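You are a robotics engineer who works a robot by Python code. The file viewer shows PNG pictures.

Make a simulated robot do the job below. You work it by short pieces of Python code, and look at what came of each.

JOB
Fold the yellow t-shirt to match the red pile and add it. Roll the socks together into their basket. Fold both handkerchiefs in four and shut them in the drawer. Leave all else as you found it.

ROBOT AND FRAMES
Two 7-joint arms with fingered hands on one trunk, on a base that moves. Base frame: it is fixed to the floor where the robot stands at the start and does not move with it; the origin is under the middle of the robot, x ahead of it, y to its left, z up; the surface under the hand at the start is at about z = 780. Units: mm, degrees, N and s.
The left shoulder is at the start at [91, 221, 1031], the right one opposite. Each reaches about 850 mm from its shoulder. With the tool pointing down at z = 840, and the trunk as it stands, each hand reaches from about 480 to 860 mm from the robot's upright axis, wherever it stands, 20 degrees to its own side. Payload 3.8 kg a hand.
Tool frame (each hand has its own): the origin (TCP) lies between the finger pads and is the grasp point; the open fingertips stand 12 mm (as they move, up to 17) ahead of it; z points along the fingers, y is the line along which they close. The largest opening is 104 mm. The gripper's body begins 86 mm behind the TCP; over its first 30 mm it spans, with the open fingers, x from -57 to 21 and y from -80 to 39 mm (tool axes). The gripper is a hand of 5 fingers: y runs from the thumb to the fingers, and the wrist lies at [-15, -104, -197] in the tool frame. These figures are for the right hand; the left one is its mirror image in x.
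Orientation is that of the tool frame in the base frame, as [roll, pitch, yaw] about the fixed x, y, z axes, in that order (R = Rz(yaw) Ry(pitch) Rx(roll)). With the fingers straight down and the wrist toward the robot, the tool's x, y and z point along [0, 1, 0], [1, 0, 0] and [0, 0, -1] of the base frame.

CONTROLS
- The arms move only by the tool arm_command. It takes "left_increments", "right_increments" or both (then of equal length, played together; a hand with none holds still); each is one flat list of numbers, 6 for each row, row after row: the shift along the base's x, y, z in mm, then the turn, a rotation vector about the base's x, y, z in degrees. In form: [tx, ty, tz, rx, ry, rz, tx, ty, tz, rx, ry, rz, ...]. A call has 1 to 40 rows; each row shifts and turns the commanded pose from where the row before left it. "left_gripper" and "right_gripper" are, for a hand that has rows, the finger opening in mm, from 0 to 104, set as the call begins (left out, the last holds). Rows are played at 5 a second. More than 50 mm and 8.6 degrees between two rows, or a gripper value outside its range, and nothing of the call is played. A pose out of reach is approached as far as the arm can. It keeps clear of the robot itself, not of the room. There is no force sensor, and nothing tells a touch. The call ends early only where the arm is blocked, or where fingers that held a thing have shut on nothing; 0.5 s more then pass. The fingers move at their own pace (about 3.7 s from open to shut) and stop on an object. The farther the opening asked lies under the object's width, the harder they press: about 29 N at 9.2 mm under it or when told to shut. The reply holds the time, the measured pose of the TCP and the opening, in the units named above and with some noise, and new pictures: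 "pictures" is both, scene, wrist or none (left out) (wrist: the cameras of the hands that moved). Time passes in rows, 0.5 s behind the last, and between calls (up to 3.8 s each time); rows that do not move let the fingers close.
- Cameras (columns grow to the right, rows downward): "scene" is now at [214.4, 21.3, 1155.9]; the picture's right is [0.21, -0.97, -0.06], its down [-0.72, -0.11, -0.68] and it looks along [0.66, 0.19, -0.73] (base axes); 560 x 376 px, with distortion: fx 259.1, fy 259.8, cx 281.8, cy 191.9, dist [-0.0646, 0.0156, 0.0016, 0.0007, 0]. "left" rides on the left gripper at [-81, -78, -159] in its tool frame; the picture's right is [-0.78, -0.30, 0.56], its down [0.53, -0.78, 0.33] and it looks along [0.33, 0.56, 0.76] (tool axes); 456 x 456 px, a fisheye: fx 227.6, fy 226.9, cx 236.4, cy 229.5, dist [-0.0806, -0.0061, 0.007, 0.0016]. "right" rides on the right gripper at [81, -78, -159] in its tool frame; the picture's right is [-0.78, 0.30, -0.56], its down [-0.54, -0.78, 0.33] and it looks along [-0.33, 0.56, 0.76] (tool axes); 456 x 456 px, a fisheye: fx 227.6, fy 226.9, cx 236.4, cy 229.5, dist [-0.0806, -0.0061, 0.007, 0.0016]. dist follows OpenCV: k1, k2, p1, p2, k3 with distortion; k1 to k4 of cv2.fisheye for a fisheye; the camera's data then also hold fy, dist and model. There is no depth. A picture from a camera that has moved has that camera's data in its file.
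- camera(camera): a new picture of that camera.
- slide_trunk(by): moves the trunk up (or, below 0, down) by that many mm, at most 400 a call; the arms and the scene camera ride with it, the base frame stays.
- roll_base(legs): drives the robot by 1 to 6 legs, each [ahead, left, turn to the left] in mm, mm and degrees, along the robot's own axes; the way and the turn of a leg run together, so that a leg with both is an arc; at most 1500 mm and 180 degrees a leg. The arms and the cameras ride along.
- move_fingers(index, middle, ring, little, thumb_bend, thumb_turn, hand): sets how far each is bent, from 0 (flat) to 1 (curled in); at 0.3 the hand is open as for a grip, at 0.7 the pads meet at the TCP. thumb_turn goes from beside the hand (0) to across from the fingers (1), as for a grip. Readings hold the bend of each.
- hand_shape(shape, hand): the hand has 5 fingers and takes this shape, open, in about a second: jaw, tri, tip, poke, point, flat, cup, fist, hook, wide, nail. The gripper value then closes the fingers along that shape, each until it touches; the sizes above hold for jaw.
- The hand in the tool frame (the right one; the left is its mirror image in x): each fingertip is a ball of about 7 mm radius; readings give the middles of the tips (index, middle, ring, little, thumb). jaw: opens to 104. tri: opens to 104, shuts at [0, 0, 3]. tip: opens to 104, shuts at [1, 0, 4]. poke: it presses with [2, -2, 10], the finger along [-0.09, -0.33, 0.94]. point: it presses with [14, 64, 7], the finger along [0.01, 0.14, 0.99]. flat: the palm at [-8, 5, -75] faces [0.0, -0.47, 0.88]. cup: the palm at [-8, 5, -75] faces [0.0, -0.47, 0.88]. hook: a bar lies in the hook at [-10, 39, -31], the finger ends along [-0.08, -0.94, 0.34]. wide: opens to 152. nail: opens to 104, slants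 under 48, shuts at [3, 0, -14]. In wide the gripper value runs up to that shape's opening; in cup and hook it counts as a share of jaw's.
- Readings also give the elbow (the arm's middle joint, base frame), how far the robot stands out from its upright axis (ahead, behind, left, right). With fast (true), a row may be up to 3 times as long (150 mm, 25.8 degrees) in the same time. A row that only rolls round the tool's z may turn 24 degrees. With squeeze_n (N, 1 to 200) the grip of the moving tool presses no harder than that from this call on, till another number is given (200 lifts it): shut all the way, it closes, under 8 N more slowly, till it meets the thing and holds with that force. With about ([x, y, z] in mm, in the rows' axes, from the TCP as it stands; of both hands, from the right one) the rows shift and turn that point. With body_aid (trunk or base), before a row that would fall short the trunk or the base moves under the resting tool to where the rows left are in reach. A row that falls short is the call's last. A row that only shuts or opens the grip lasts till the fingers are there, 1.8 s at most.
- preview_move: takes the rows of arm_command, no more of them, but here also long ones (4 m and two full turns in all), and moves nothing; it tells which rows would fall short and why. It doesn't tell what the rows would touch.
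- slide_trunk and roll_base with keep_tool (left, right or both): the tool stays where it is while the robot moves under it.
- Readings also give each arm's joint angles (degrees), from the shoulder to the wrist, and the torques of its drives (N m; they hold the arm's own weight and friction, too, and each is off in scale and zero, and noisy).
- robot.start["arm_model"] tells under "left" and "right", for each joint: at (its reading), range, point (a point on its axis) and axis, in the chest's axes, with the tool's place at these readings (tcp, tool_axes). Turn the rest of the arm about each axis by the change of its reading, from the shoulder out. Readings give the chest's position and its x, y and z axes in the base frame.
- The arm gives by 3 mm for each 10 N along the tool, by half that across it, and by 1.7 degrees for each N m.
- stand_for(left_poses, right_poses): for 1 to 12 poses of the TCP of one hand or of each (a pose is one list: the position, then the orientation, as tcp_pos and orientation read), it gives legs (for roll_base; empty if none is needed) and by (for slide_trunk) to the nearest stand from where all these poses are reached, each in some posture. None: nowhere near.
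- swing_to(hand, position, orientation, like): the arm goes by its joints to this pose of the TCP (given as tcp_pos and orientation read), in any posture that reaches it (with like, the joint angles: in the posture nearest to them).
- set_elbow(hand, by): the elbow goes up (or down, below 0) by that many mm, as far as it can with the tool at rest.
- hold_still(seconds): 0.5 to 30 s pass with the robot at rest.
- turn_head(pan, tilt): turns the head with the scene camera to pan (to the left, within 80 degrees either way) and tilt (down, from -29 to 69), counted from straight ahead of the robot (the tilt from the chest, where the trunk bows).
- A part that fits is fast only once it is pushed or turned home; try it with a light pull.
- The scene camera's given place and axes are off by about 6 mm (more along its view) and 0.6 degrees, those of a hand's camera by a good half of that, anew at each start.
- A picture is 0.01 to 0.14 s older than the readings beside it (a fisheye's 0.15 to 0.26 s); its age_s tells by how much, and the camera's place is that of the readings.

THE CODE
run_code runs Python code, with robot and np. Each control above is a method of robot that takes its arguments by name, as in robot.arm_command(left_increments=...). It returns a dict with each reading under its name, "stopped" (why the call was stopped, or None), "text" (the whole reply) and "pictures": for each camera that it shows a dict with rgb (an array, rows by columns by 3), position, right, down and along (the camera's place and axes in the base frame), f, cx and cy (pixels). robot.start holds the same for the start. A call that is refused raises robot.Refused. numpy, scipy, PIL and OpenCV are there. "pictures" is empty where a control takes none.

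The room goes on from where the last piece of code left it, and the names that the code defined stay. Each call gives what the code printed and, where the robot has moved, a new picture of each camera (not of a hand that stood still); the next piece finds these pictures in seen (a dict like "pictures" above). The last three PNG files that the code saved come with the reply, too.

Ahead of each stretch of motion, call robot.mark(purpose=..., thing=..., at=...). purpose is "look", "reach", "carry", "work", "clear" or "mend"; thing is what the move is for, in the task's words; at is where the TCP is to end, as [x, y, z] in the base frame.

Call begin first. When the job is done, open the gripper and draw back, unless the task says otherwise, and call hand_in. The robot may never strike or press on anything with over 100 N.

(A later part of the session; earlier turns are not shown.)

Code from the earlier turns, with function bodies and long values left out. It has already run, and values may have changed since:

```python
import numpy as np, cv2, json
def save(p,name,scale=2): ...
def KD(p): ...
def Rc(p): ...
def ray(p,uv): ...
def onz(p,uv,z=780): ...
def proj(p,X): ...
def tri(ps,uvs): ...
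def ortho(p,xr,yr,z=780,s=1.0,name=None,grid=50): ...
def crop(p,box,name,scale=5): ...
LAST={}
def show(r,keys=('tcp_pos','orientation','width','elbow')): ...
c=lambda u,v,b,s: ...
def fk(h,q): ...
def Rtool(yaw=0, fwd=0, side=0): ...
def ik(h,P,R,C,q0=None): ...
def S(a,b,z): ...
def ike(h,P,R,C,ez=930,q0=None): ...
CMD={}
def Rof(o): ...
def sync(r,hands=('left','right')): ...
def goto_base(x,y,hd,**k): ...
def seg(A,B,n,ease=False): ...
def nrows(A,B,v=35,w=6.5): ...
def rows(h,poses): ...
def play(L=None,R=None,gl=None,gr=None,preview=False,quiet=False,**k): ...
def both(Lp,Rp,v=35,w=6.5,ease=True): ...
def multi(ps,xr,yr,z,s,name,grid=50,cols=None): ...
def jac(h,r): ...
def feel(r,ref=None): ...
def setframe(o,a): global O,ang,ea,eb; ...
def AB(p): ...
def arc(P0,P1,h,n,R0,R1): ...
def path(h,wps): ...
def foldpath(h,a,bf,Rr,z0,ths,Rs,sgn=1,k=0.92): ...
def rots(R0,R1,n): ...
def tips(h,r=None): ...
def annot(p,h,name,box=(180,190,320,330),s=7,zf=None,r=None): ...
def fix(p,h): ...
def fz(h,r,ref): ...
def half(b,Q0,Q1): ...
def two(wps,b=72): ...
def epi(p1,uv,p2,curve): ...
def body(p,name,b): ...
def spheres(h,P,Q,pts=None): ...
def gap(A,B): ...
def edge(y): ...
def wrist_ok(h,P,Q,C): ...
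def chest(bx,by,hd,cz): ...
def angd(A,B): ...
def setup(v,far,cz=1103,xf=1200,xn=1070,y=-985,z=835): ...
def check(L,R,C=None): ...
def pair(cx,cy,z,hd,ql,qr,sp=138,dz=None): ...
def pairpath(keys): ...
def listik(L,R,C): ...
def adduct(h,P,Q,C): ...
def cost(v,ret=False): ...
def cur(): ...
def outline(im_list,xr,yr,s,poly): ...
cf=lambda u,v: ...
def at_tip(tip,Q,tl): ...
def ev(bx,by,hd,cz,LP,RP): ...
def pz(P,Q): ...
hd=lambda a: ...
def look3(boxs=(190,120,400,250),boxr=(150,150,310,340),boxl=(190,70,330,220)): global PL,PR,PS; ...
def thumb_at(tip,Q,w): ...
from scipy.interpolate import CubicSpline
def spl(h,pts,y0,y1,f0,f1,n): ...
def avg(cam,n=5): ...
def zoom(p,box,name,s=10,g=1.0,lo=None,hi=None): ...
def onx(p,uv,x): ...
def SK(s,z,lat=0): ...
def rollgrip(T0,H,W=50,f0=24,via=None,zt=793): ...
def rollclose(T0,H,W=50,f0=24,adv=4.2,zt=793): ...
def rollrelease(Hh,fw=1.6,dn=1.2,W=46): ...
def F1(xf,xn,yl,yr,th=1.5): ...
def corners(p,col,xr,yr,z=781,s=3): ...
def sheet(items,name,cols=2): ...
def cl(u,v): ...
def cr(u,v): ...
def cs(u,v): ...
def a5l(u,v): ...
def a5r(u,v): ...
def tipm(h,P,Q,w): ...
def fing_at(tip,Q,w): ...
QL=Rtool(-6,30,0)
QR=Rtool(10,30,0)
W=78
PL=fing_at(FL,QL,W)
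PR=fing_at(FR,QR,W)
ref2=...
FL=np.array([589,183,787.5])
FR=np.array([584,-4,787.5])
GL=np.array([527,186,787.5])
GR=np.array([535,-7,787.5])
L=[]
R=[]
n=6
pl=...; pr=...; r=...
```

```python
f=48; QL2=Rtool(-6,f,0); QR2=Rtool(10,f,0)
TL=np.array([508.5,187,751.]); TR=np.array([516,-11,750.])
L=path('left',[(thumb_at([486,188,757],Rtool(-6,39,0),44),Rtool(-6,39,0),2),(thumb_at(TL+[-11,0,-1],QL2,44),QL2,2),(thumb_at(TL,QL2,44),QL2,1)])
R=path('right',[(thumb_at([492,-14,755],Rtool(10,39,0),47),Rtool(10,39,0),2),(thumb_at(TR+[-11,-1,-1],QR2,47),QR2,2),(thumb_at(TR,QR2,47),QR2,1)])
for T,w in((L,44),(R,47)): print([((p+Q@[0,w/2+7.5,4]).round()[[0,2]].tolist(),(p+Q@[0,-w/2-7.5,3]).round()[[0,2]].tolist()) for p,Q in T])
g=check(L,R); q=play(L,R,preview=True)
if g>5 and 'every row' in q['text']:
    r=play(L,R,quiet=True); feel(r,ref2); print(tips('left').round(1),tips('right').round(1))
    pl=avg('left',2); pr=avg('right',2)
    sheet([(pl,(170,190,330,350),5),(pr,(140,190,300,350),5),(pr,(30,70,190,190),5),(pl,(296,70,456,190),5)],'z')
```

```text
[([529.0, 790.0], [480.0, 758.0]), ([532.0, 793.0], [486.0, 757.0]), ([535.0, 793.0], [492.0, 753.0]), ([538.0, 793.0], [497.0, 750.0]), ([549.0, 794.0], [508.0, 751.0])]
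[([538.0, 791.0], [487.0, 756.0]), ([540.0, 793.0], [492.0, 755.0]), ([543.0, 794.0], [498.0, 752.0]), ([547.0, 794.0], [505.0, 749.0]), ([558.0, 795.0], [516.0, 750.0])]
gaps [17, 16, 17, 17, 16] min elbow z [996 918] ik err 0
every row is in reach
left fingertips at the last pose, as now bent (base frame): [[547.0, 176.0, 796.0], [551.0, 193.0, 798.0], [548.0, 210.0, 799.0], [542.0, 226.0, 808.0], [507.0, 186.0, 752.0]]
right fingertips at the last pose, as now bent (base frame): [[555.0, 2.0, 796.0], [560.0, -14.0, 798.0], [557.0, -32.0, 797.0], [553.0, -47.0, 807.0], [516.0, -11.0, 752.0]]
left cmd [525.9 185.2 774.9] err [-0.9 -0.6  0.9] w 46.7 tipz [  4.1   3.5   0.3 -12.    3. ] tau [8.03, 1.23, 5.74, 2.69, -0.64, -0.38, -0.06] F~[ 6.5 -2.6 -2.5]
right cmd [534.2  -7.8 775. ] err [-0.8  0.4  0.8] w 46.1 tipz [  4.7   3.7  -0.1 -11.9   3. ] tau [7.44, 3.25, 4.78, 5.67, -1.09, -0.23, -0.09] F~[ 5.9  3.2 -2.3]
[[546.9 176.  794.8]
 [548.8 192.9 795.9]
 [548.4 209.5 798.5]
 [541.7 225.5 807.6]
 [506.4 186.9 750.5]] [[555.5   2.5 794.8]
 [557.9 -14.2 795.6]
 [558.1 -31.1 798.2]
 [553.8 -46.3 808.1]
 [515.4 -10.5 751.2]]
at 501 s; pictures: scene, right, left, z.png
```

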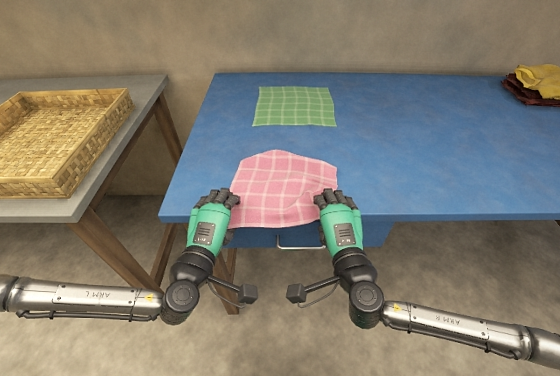

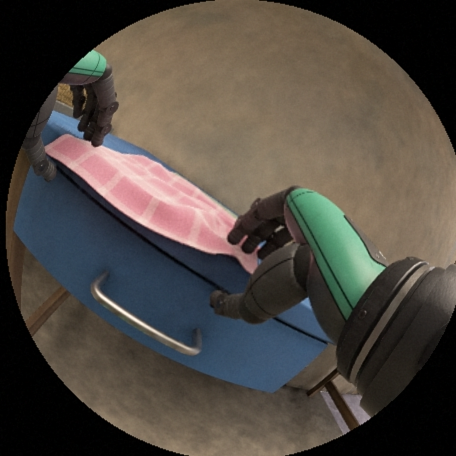

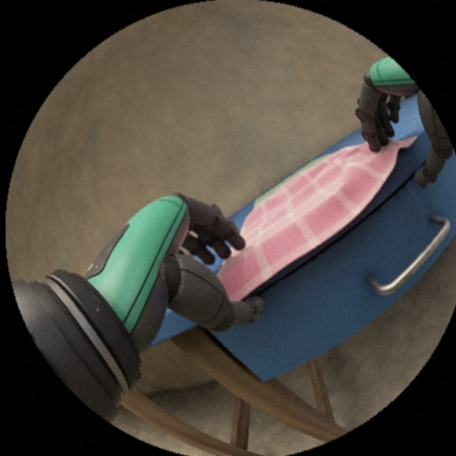

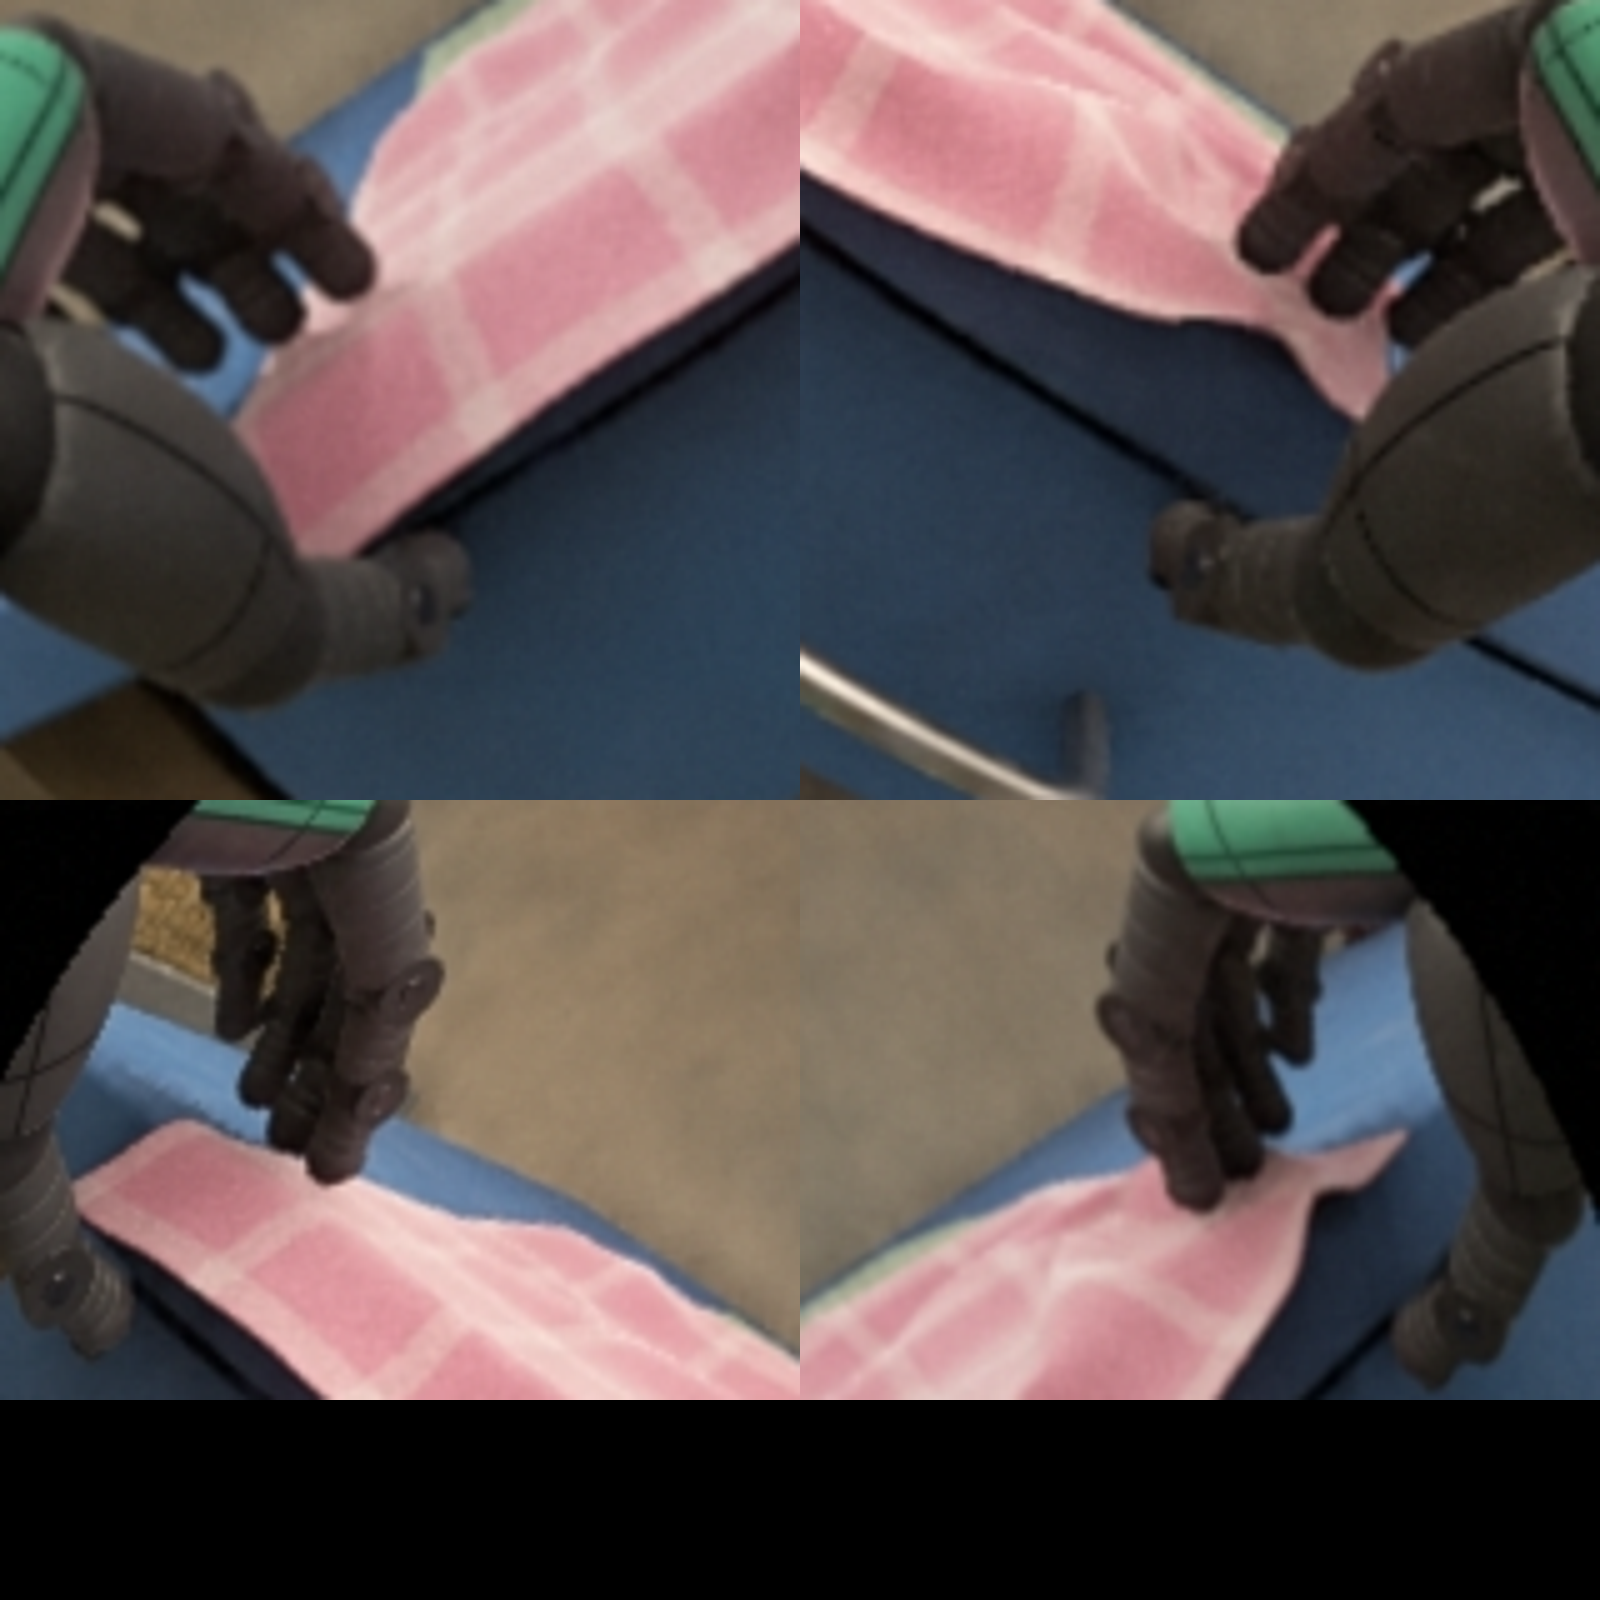

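```python
print('a0',tri([pl,pr],[(170+487/5-.5,190+442/5-.5),(30+203/5-.5,70+488/5-.5)]))
print('b0',tri([pl,pr],[(170+735/5-.5,190+283/5-.5),(30+335/5-.5,70+598/5-.5)]))
print('e0',tri([pr,pl],[(140+475/5-.5,190+335/5-.5),(296+512/5-.5,70+397/5-.5)]))
print('d0',tri([pr,pl],[(140+252/5-.5,190+282/5-.5),(296+462/5-.5,70+555/5-.5)]))
for nm,p,uv in (('NL from right cam',pr,(30+72/5,70+387/5)),('NR from left cam',pl,(296+612/5,70+332/5))):
    o=p['position']; X=onx(p,uv,505)[0] if True else 0
    print(nm,[onx(p,uv,x)[0].round() for x in (490,500,510,520)])
print('thumbs',tri([pl,pr],[(170+435/5,190+565/5),(30+98/5,70+520/5)]),tri([pr,pl],[(140+385/5,190+538/5),(296+628/5,70+548/5)]))
```

```text
a0 (array([514.83881415, 165.08613154, 763.99472224]), [1.4, 1.4])
b0 (array([500.75174481, 118.51203099, 769.36318925]), [2.0, 2.0])
e0 (array([ 5.22068542e+02, -3.40634728e-02,  7.85265423e+02]), [1.4, 1.4])
d0 (array([514.13647956,  34.16000588, 772.82945962]), [2.9, 2.9])
NL from right cam [np.float64(490.0), np.float64(500.0), np.float64(510.0), np.float64(520.0)]
NR from left cam [np.float64(490.0), np.float64(500.0), np.float64(510.0), np.float64(520.0)]
thumbs (array([509.1931268 , 183.32869732, 748.98637855]), [0.9, 0.9]) (array([518.6052432 ,  -9.02162079, 748.14856811]), [1.4, 1.4])
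at 501 s; pictures: none, as the robot has not moved
```

```python
ps=avg('scene',5)
multi([ps],(470,600),(-70,230),778,4.0,'m',cols=1,grid=20)
pl=avg('left',5); pr=avg('right',5)
sheet([(pr,(30,120,100,190),12),(pl,(370,120,440,190),12),(pl,(215,240,295,320),10),(pr,(190,225,270,305),10)],'z')
```

```text
at 501 s; pictures: m.png, z.png
```

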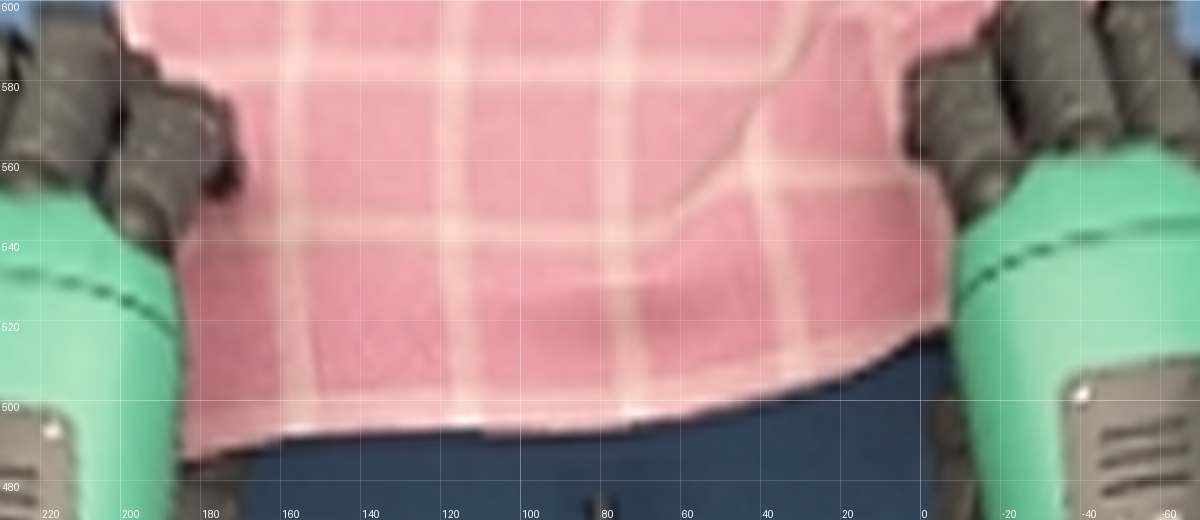

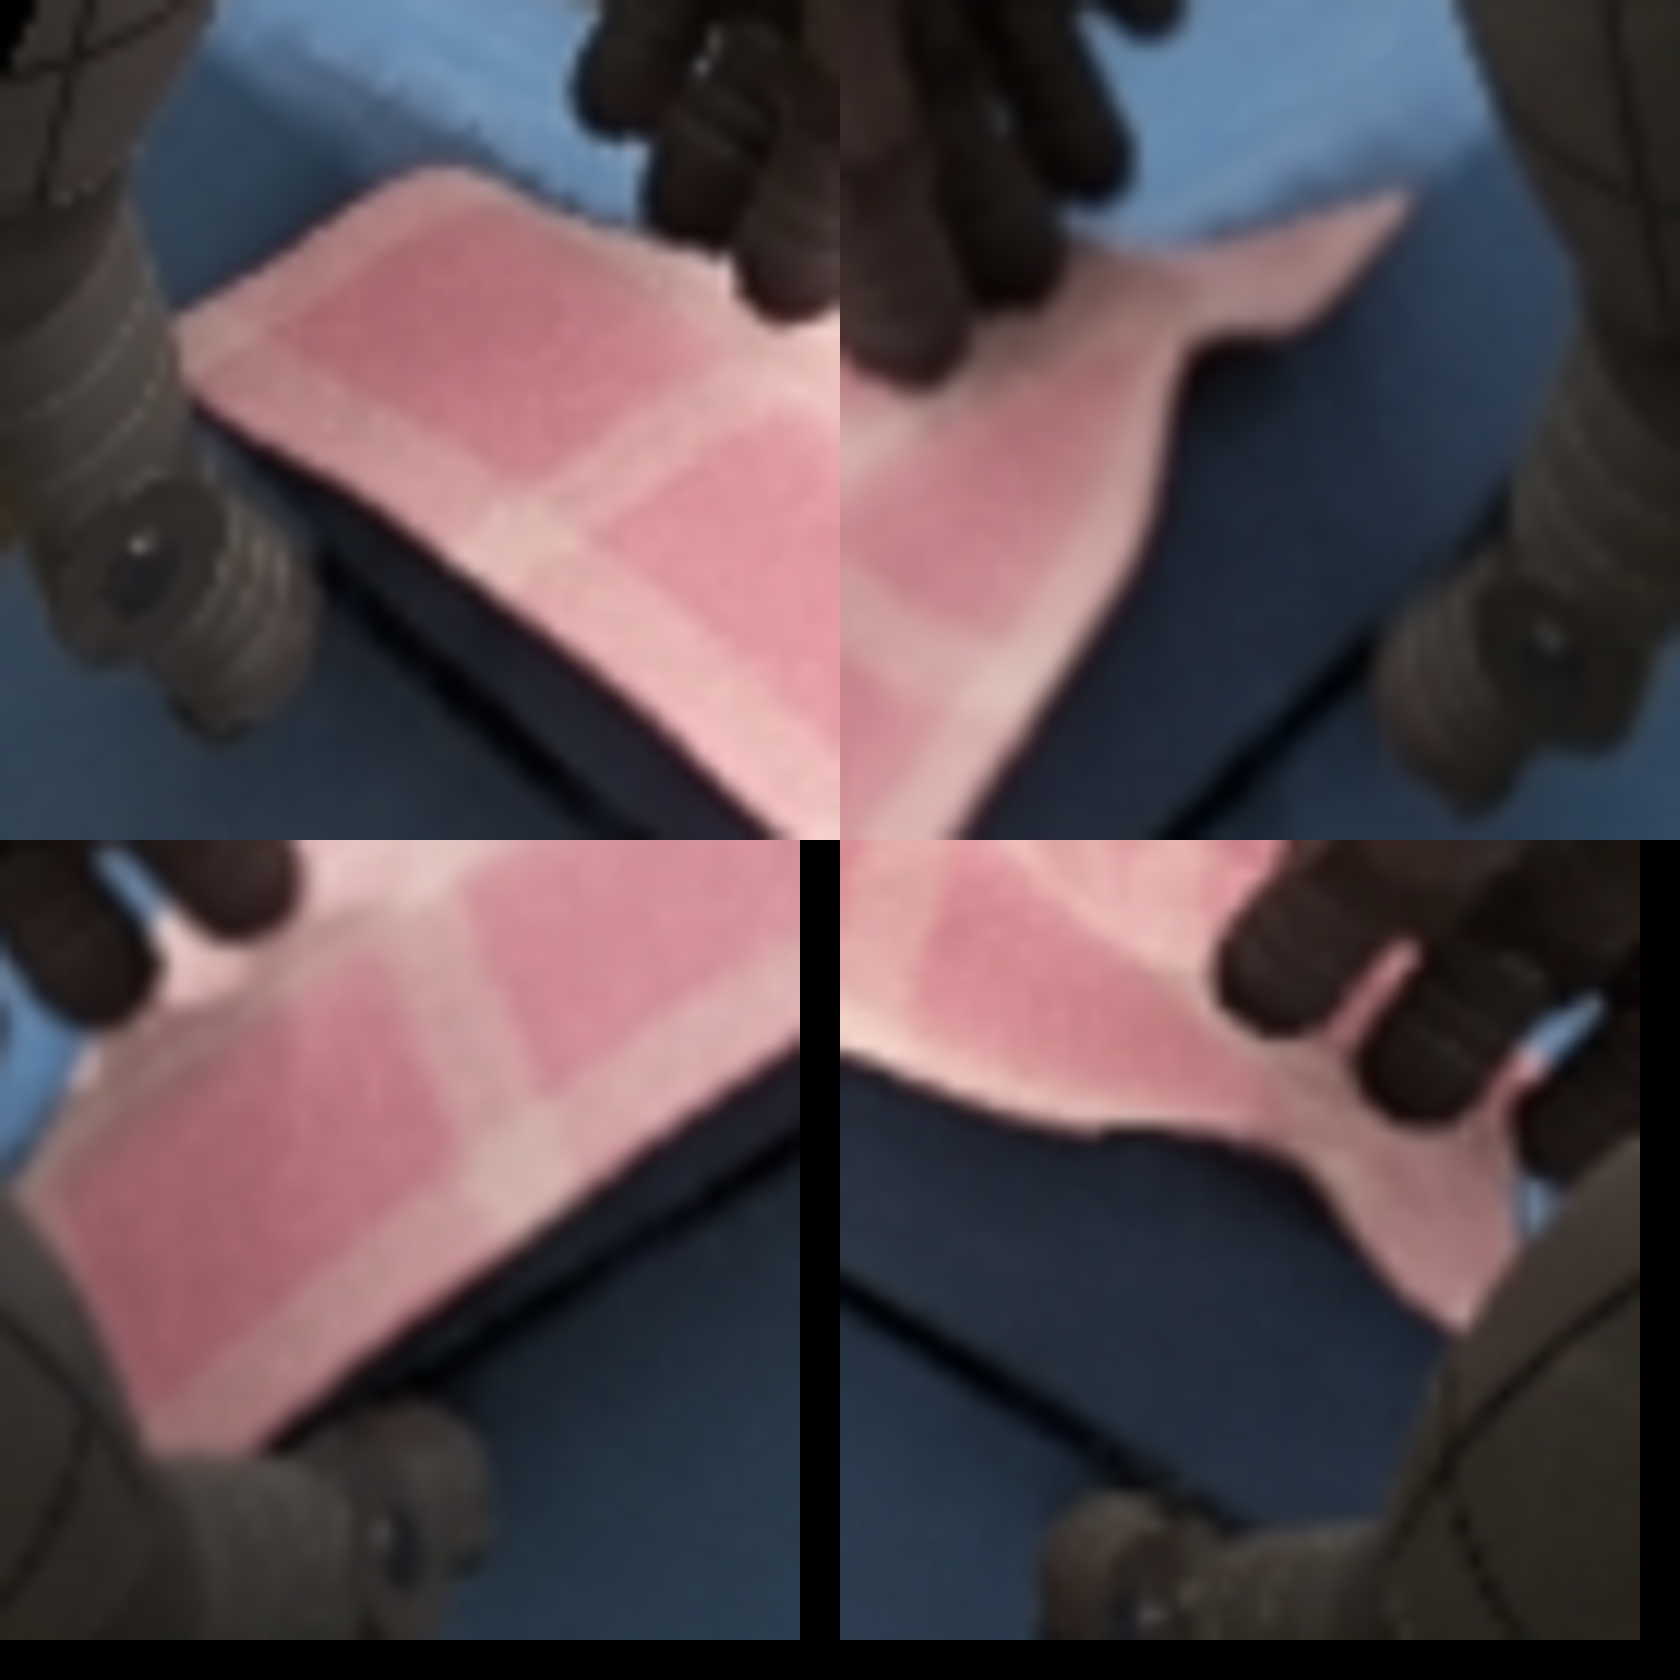

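```python
L=[];R=[]
fr=[(553,789),(549,788.5),(545,788.5),(541,789),(537,791),(533,793),(530,795),(527,797),(526,798),(526,798)]
for i in range(10):
    w=max(0,46.5-5.6*(i+1)); fr_=fr[i]
    R.append((fing_at([fr_[0],-5-0.5*i,fr_[1]],QR2,w),QR2))
    zt=796.5-(w+15)*np.sin(np.radians(48))+max(0,i-5)*0.6
    L.append((thumb_at([509,186,zt],QL2,w),QL2))
print([(p+Q@[0,-max(0,46.5-5.6*(i+1))/2-7.5,3]).round()[[0,2]].tolist() for i,(p,Q) in enumerate(R)])
if check(L,R)>5:
    r=play(L,R,gl=0,gr=0,quiet=True,squeeze_n=20); feel(r,ref2); print(r['left_fingertips'],r['right_fingertips'])
    pl=avg('left',2); pr=avg('right',2)
    sheet([(pl,(170,190,330,350),5),(pr,(140,190,300,350),5),(pr,(30,70,190,190),5),(pl,(296,70,456,190),5)],'z')
```

```text
[[515.0, 748.0], [515.0, 752.0], [515.0, 756.0], [515.0, 761.0], [514.0, 767.0], [514.0, 773.0], [515.0, 779.0], [515.0, 785.0], [515.0, 788.0], [515.0, 788.0]]
gaps [16, 17, 17, 18, 18, 18, 18, 19, 19, 20] min elbow z [997 914] ik err 0
left cmd [511.8 185.7 795.3] err [-1.4 -1.   0.8] w 0.0 tipz [  5.    4.9  -0.7 -11.6   4.9] tau [6.89, 0.65, 5.68, 2.53, -0.66, -0.45, 0.01] F~[ 7.6 -2.7 -2.2]
right cmd [518.1 -10.9 795.1] err [-1.5  0.2  0.6] w 0.0 tipz [  3.7   3.8  -0.4 -11.7   3.9] tau [6.57, 3.13, 4.63, 5.21, -1.13, -0.22, -0.08] F~[ 6.3  3.4 -1.7]
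[[-6.5, 2.7, 5.0], [10.9, 1.8, 4.9], [26.9, 0.2, -0.7], [42.9, 1.8, -11.6], [0.0, -8.7, 4.9]] [[4.4, 3.3, 3.7], [-10.8, 2.3, 3.8], [-27.9, -0.9, -0.4], [-42.9, 2.4, -11.7], [-1.8, -6.1, 3.9]]
at 504 s; pictures: scene, right, left, z.png
```

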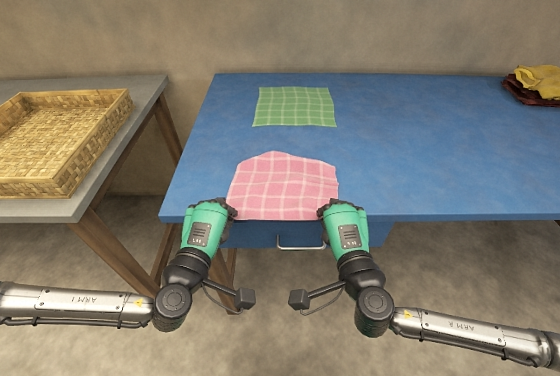

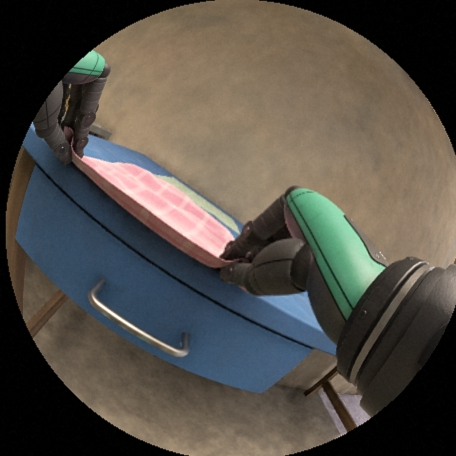

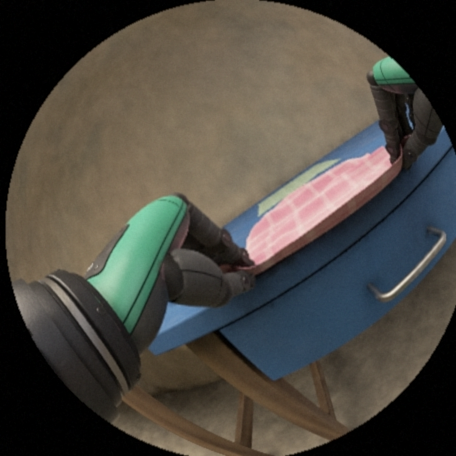

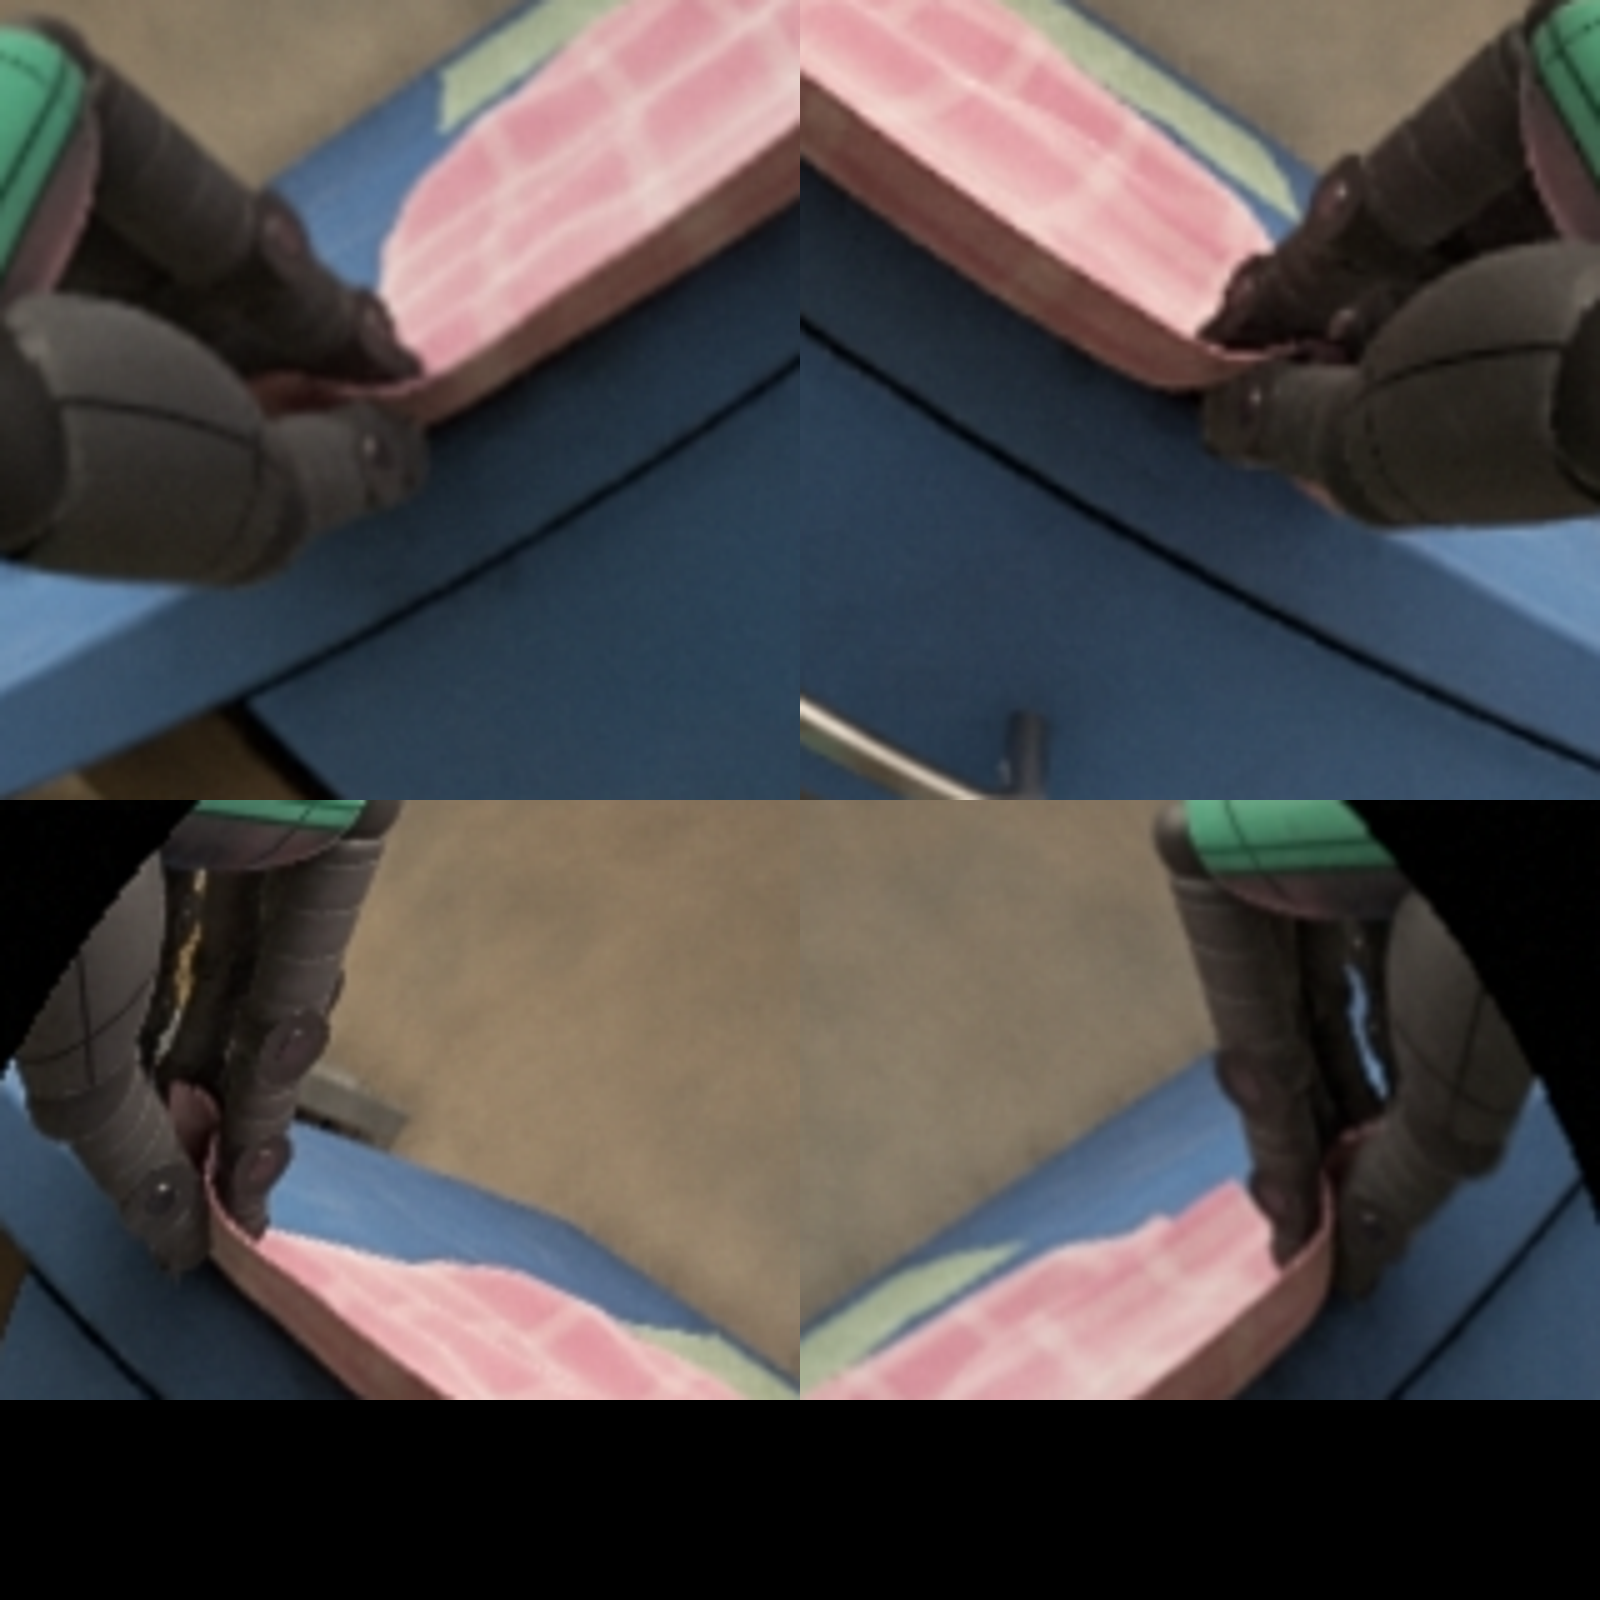

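```python
def pair(pts,f0,f1,n,half=98.5,yc=87.5,yl=-6,yr=10,rot=2.0):
    # pts: (x,z) way points of the hem's middle, spline from the present place
    c0=(CMD['left'][0]+CMD['right'][0])/2
    P=np.array([c0]+[np.array([p[0],p[2] if len(p)>2 else yc,p[1]],float) for p in pts]); d=np.r_[0,np.cumsum(np.linalg.norm(np.diff(P,axis=0),axis=1))]
    cs_=CubicSpline(d/d[-1],P,bc_type='natural'); L=[];R=[]; v=hd(90+rot)*half
    for t in np.arange(1,n+1)/n:
        s=0.6*t+0.4*(3*t*t-2*t**3); f=f0+(f1-f0)*s
        L.append((cs_(s)+v,Rtool(yl,f,0))); R.append((cs_(s)-v,Rtool(yr,f,0)))
    return L,R
robot.mark(purpose='work',thing='pink handkerchief',at=[560,186,1052])
L,R=pair([(545,860),(580,960),(560,1052)],48,32,11)
g=check(L,R); q=play(L,R,preview=True)
if g>5 and 'every row' in q['text']:
    r=play(L,R,quiet=True); print(r['left_fingertips'],r['right_fingertips'])
    ps=avg('scene',2); pl=avg('left',2); pr=avg('right',2)
    sheet([(pl,(100,60,456,456),2),(pr,(0,60,356,456),2)],'z'); sheet([(ps,(140,20,420,260),4)],'z2',cols=1)
```

```text
gaps [20, 19, 19, 19, 18, 17, 17, 16, 15, 15, 14] min elbow z [1013  930] ik err 0
every row is in reach
left fingertips at the last pose, as now bent (base frame): [[558.0, 178.0, 1051.0], [558.0, 196.0, 1050.0], [557.0, 212.0, 1053.0], [555.0, 229.0, 1065.0], [552.0, 185.0, 1048.0]]
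right fingertips at the last pose, as now bent (base frame): [[565.0, -3.0, 1051.0], [567.0, -23.0, 1050.0], [567.0, -39.0, 1053.0], [565.0, -54.0, 1064.0], [561.0, -12.0, 1047.0]]
[[-8.4, 2.1, 3.7], [10.9, -0.1, 3.0], [27.7, -0.7, -0.1], [42.9, 1.8, -11.6], [-0.7, -5.5, 3.2]] [[7.2, 3.7, 5.0], [-13.0, 1.0, 5.2], [-27.9, -0.9, -0.4], [-42.9, 2.4, -11.7], [-1.7, -4.3, 4.2]]
at 509 s; pictures: scene, right, left, z.png, z2.png
```

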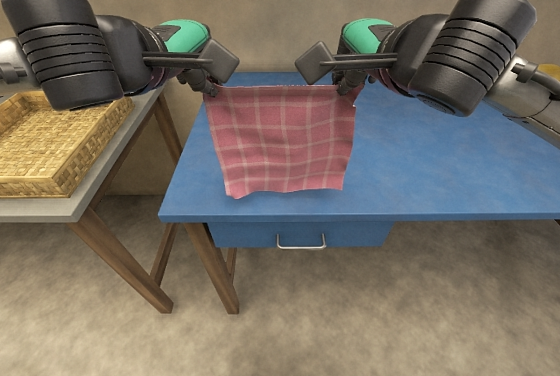

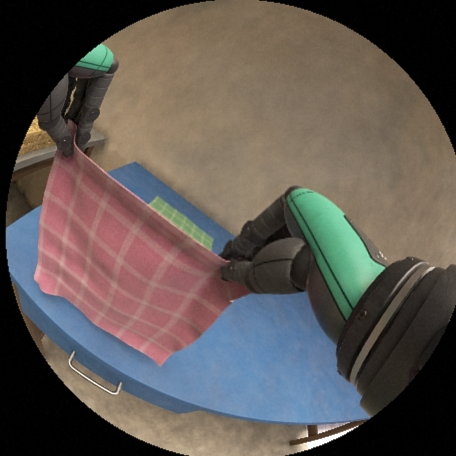

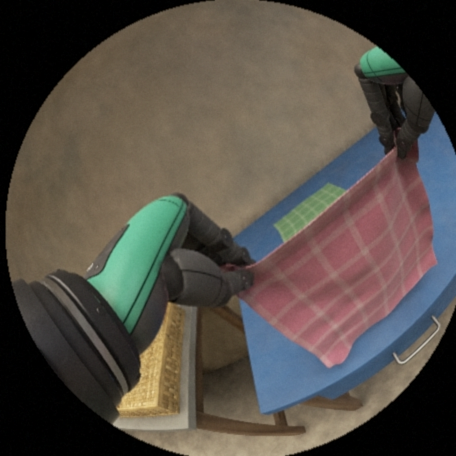

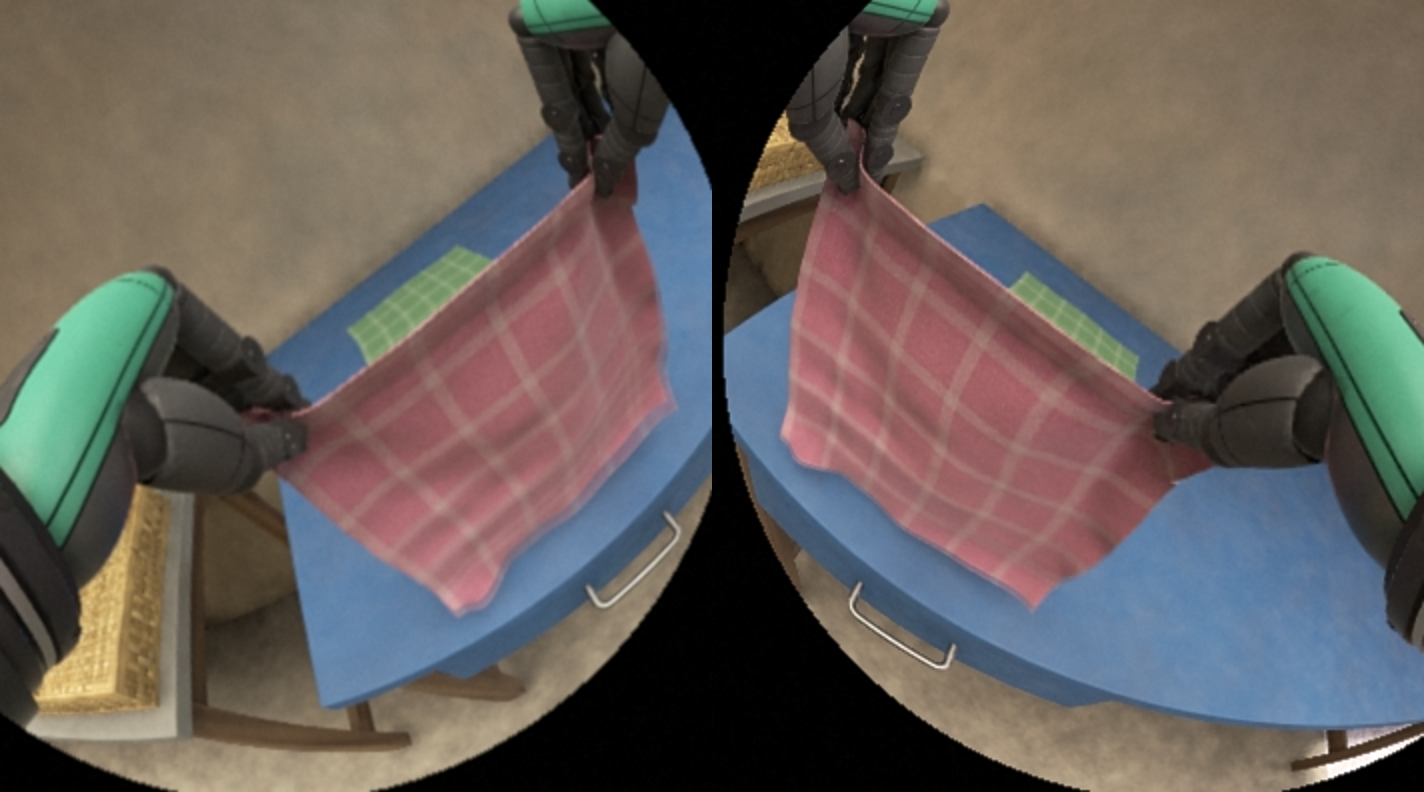

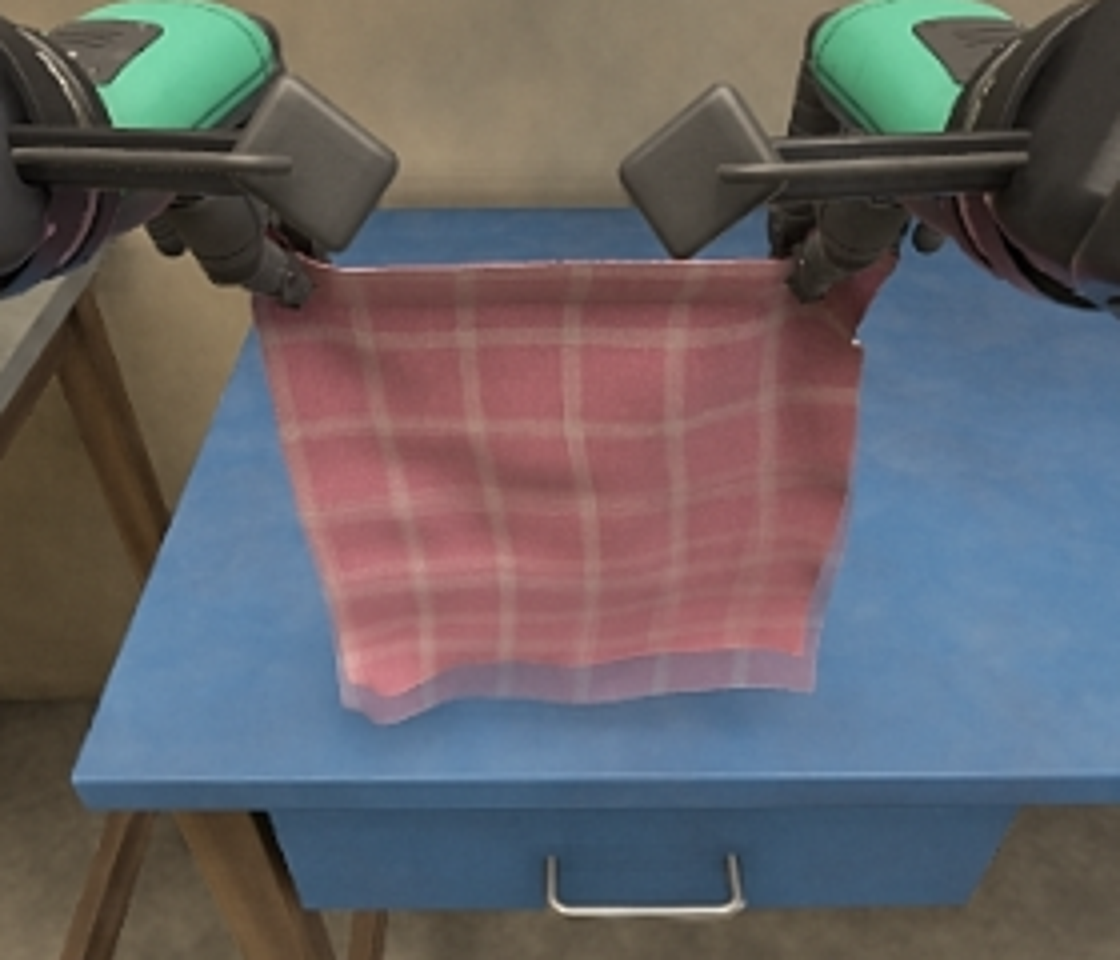

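```python
ps=avg('scene',3); pl=avg('left',3); pr=avg('right',3)
sheet([(pl,(290,230,456,390),5),(pr,(20,240,200,390),5),(ps,(210,150,360,215),6)],'z')
```

```text
at 509 s; pictures: z.png
```

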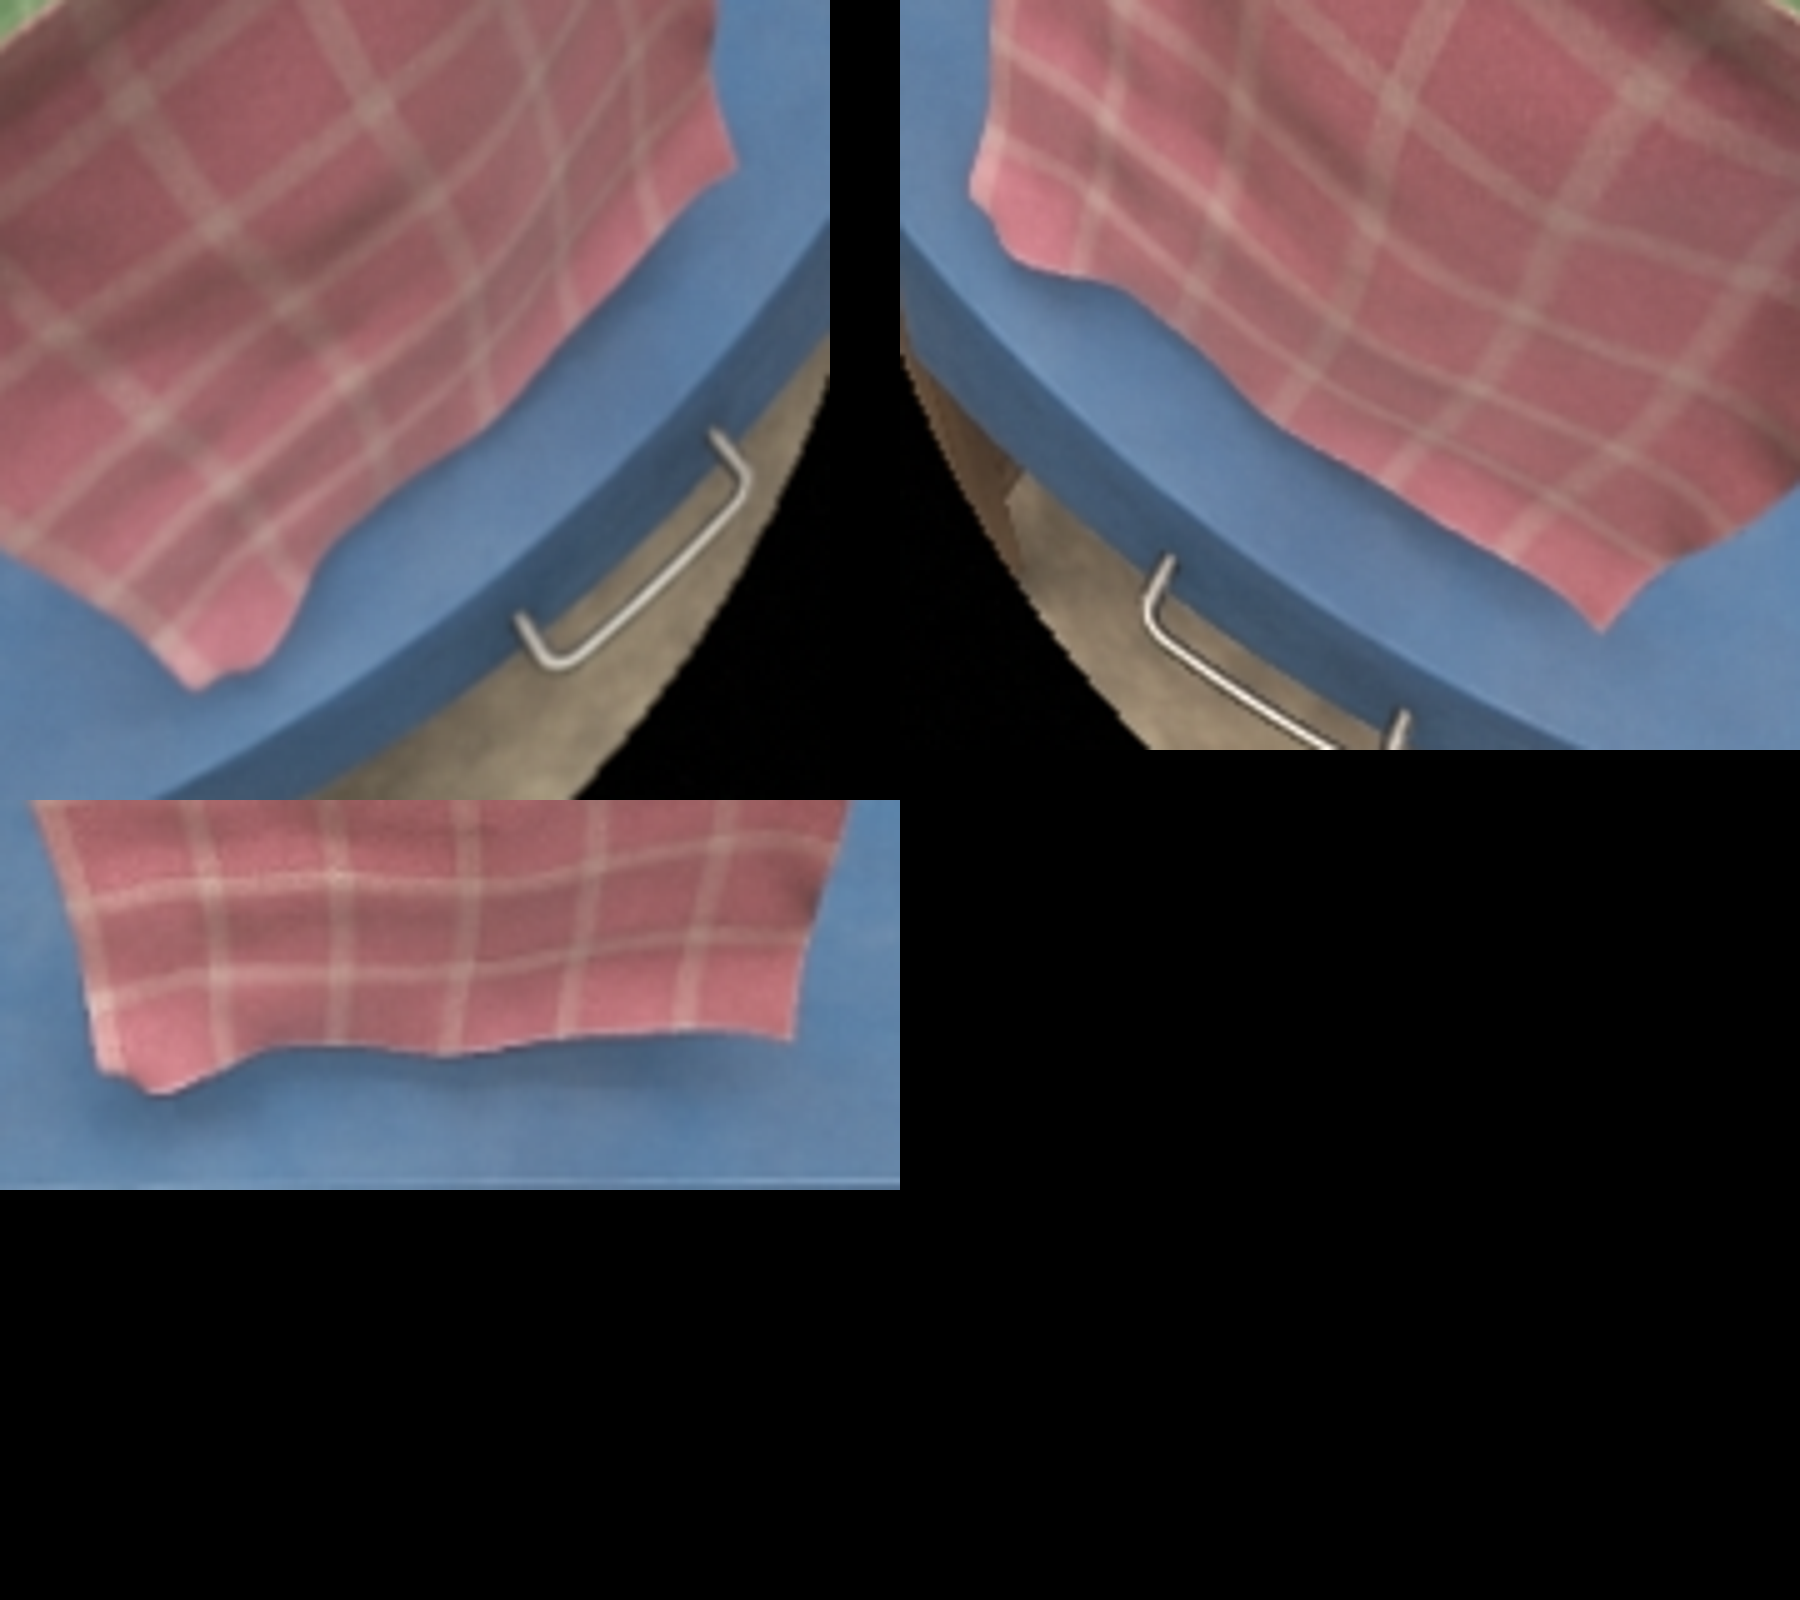

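```python
print('BL',tri([pl,pr,ps],[(290+197/5-.5,230+690/5-.5),(20+72/5-.5,240+192/5-.5),(210+100/6-.5,150+272/6-.5)]))
print('BR',tri([pl,pr,ps],[(290+738/5-.5,230+168/5-.5),(20+703/5-.5,240+633/5-.5),(210+792/6-.5,150+240/6-.5)]))
print('Bc',tri([pl,pr,ps],[(290+492/5-.5,230+420/5-.5),(20+378/5-.5,240+425/5-.5),(210+450/6-.5,150+255/6-.5)]))
print('c218',tri([pl,pr,ps],[(290+478/5-.5,230+362/5-.5),(20+410/5-.5,240+378/5-.5),(210+460/6-.5,150+172/6-.5)]))
print('c177',tri([pl,pr,ps],[(290+468/5-.5,230+285/5-.5),(20+440/5-.5,240+320/5-.5),(210+470/6-.5,150+88/6-.5)]))
print('c132',tri([pl,pr],[(290+435/5-.5,230+195/5-.5),(20+478/5-.5,240+232/5-.5)]))
```

```text
BL (array([538.64345792, 193.14735386, 821.02819862]), [4.5, 3.4, 3.6])
BR (array([573.10225501, -54.3043887 , 810.23781689]), [5.2, 5.6, 0.6])
Bc (array([578.90672244,  70.7989622 , 790.07794058]), [5.3, 5.4, 1.5])
c218 (array([582.11363664,  68.34243413, 829.40138495]), [4.5, 4.9, 2.5])
c177 (array([580.82115721,  65.79460756, 872.17550591]), [4.2, 4.3, 2.5])
c132 (array([577.78080122,  68.63006928, 921.71089106]), [3.4, 3.4])
at 509 s; pictures: none, as the robot has not moved
```

```python
robot.mark(purpose='work',thing='pink handkerchief',at=[735,186,897])
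L,R=pair([(590,1036),(660,975),(735,897)],32,32,10)
g=check(L,R); q=play(L,R,preview=True)
if g>5 and 'every row' in q['text']:
    r=play(L,R,quiet=True)
    ps=avg('scene',3); pl=avg('left',3); pr=avg('right',3)
    multi([ps,pl,pr],(540,780),(-80,240),781,2.0,'m',cols=3)
```

```text
gaps [14, 14, 14, 14, 14, 14, 14, 14, 14, 14] min elbow z [1071  984] ik err 0
every row is in reach
left fingertips at the last pose, as now bent (base frame): [[734.0, 177.0, 896.0], [733.0, 196.0, 896.0], [732.0, 212.0, 898.0], [730.0, 229.0, 910.0], [727.0, 185.0, 893.0]]
right fingertips at the last pose, as now bent (base frame): [[742.0, -3.0, 896.0], [743.0, -23.0, 894.0], [742.0, -39.0, 898.0], [740.0, -54.0, 909.0], [736.0, -12.0, 892.0]]
at 516 s; pictures: scene, right, left, m.png
```

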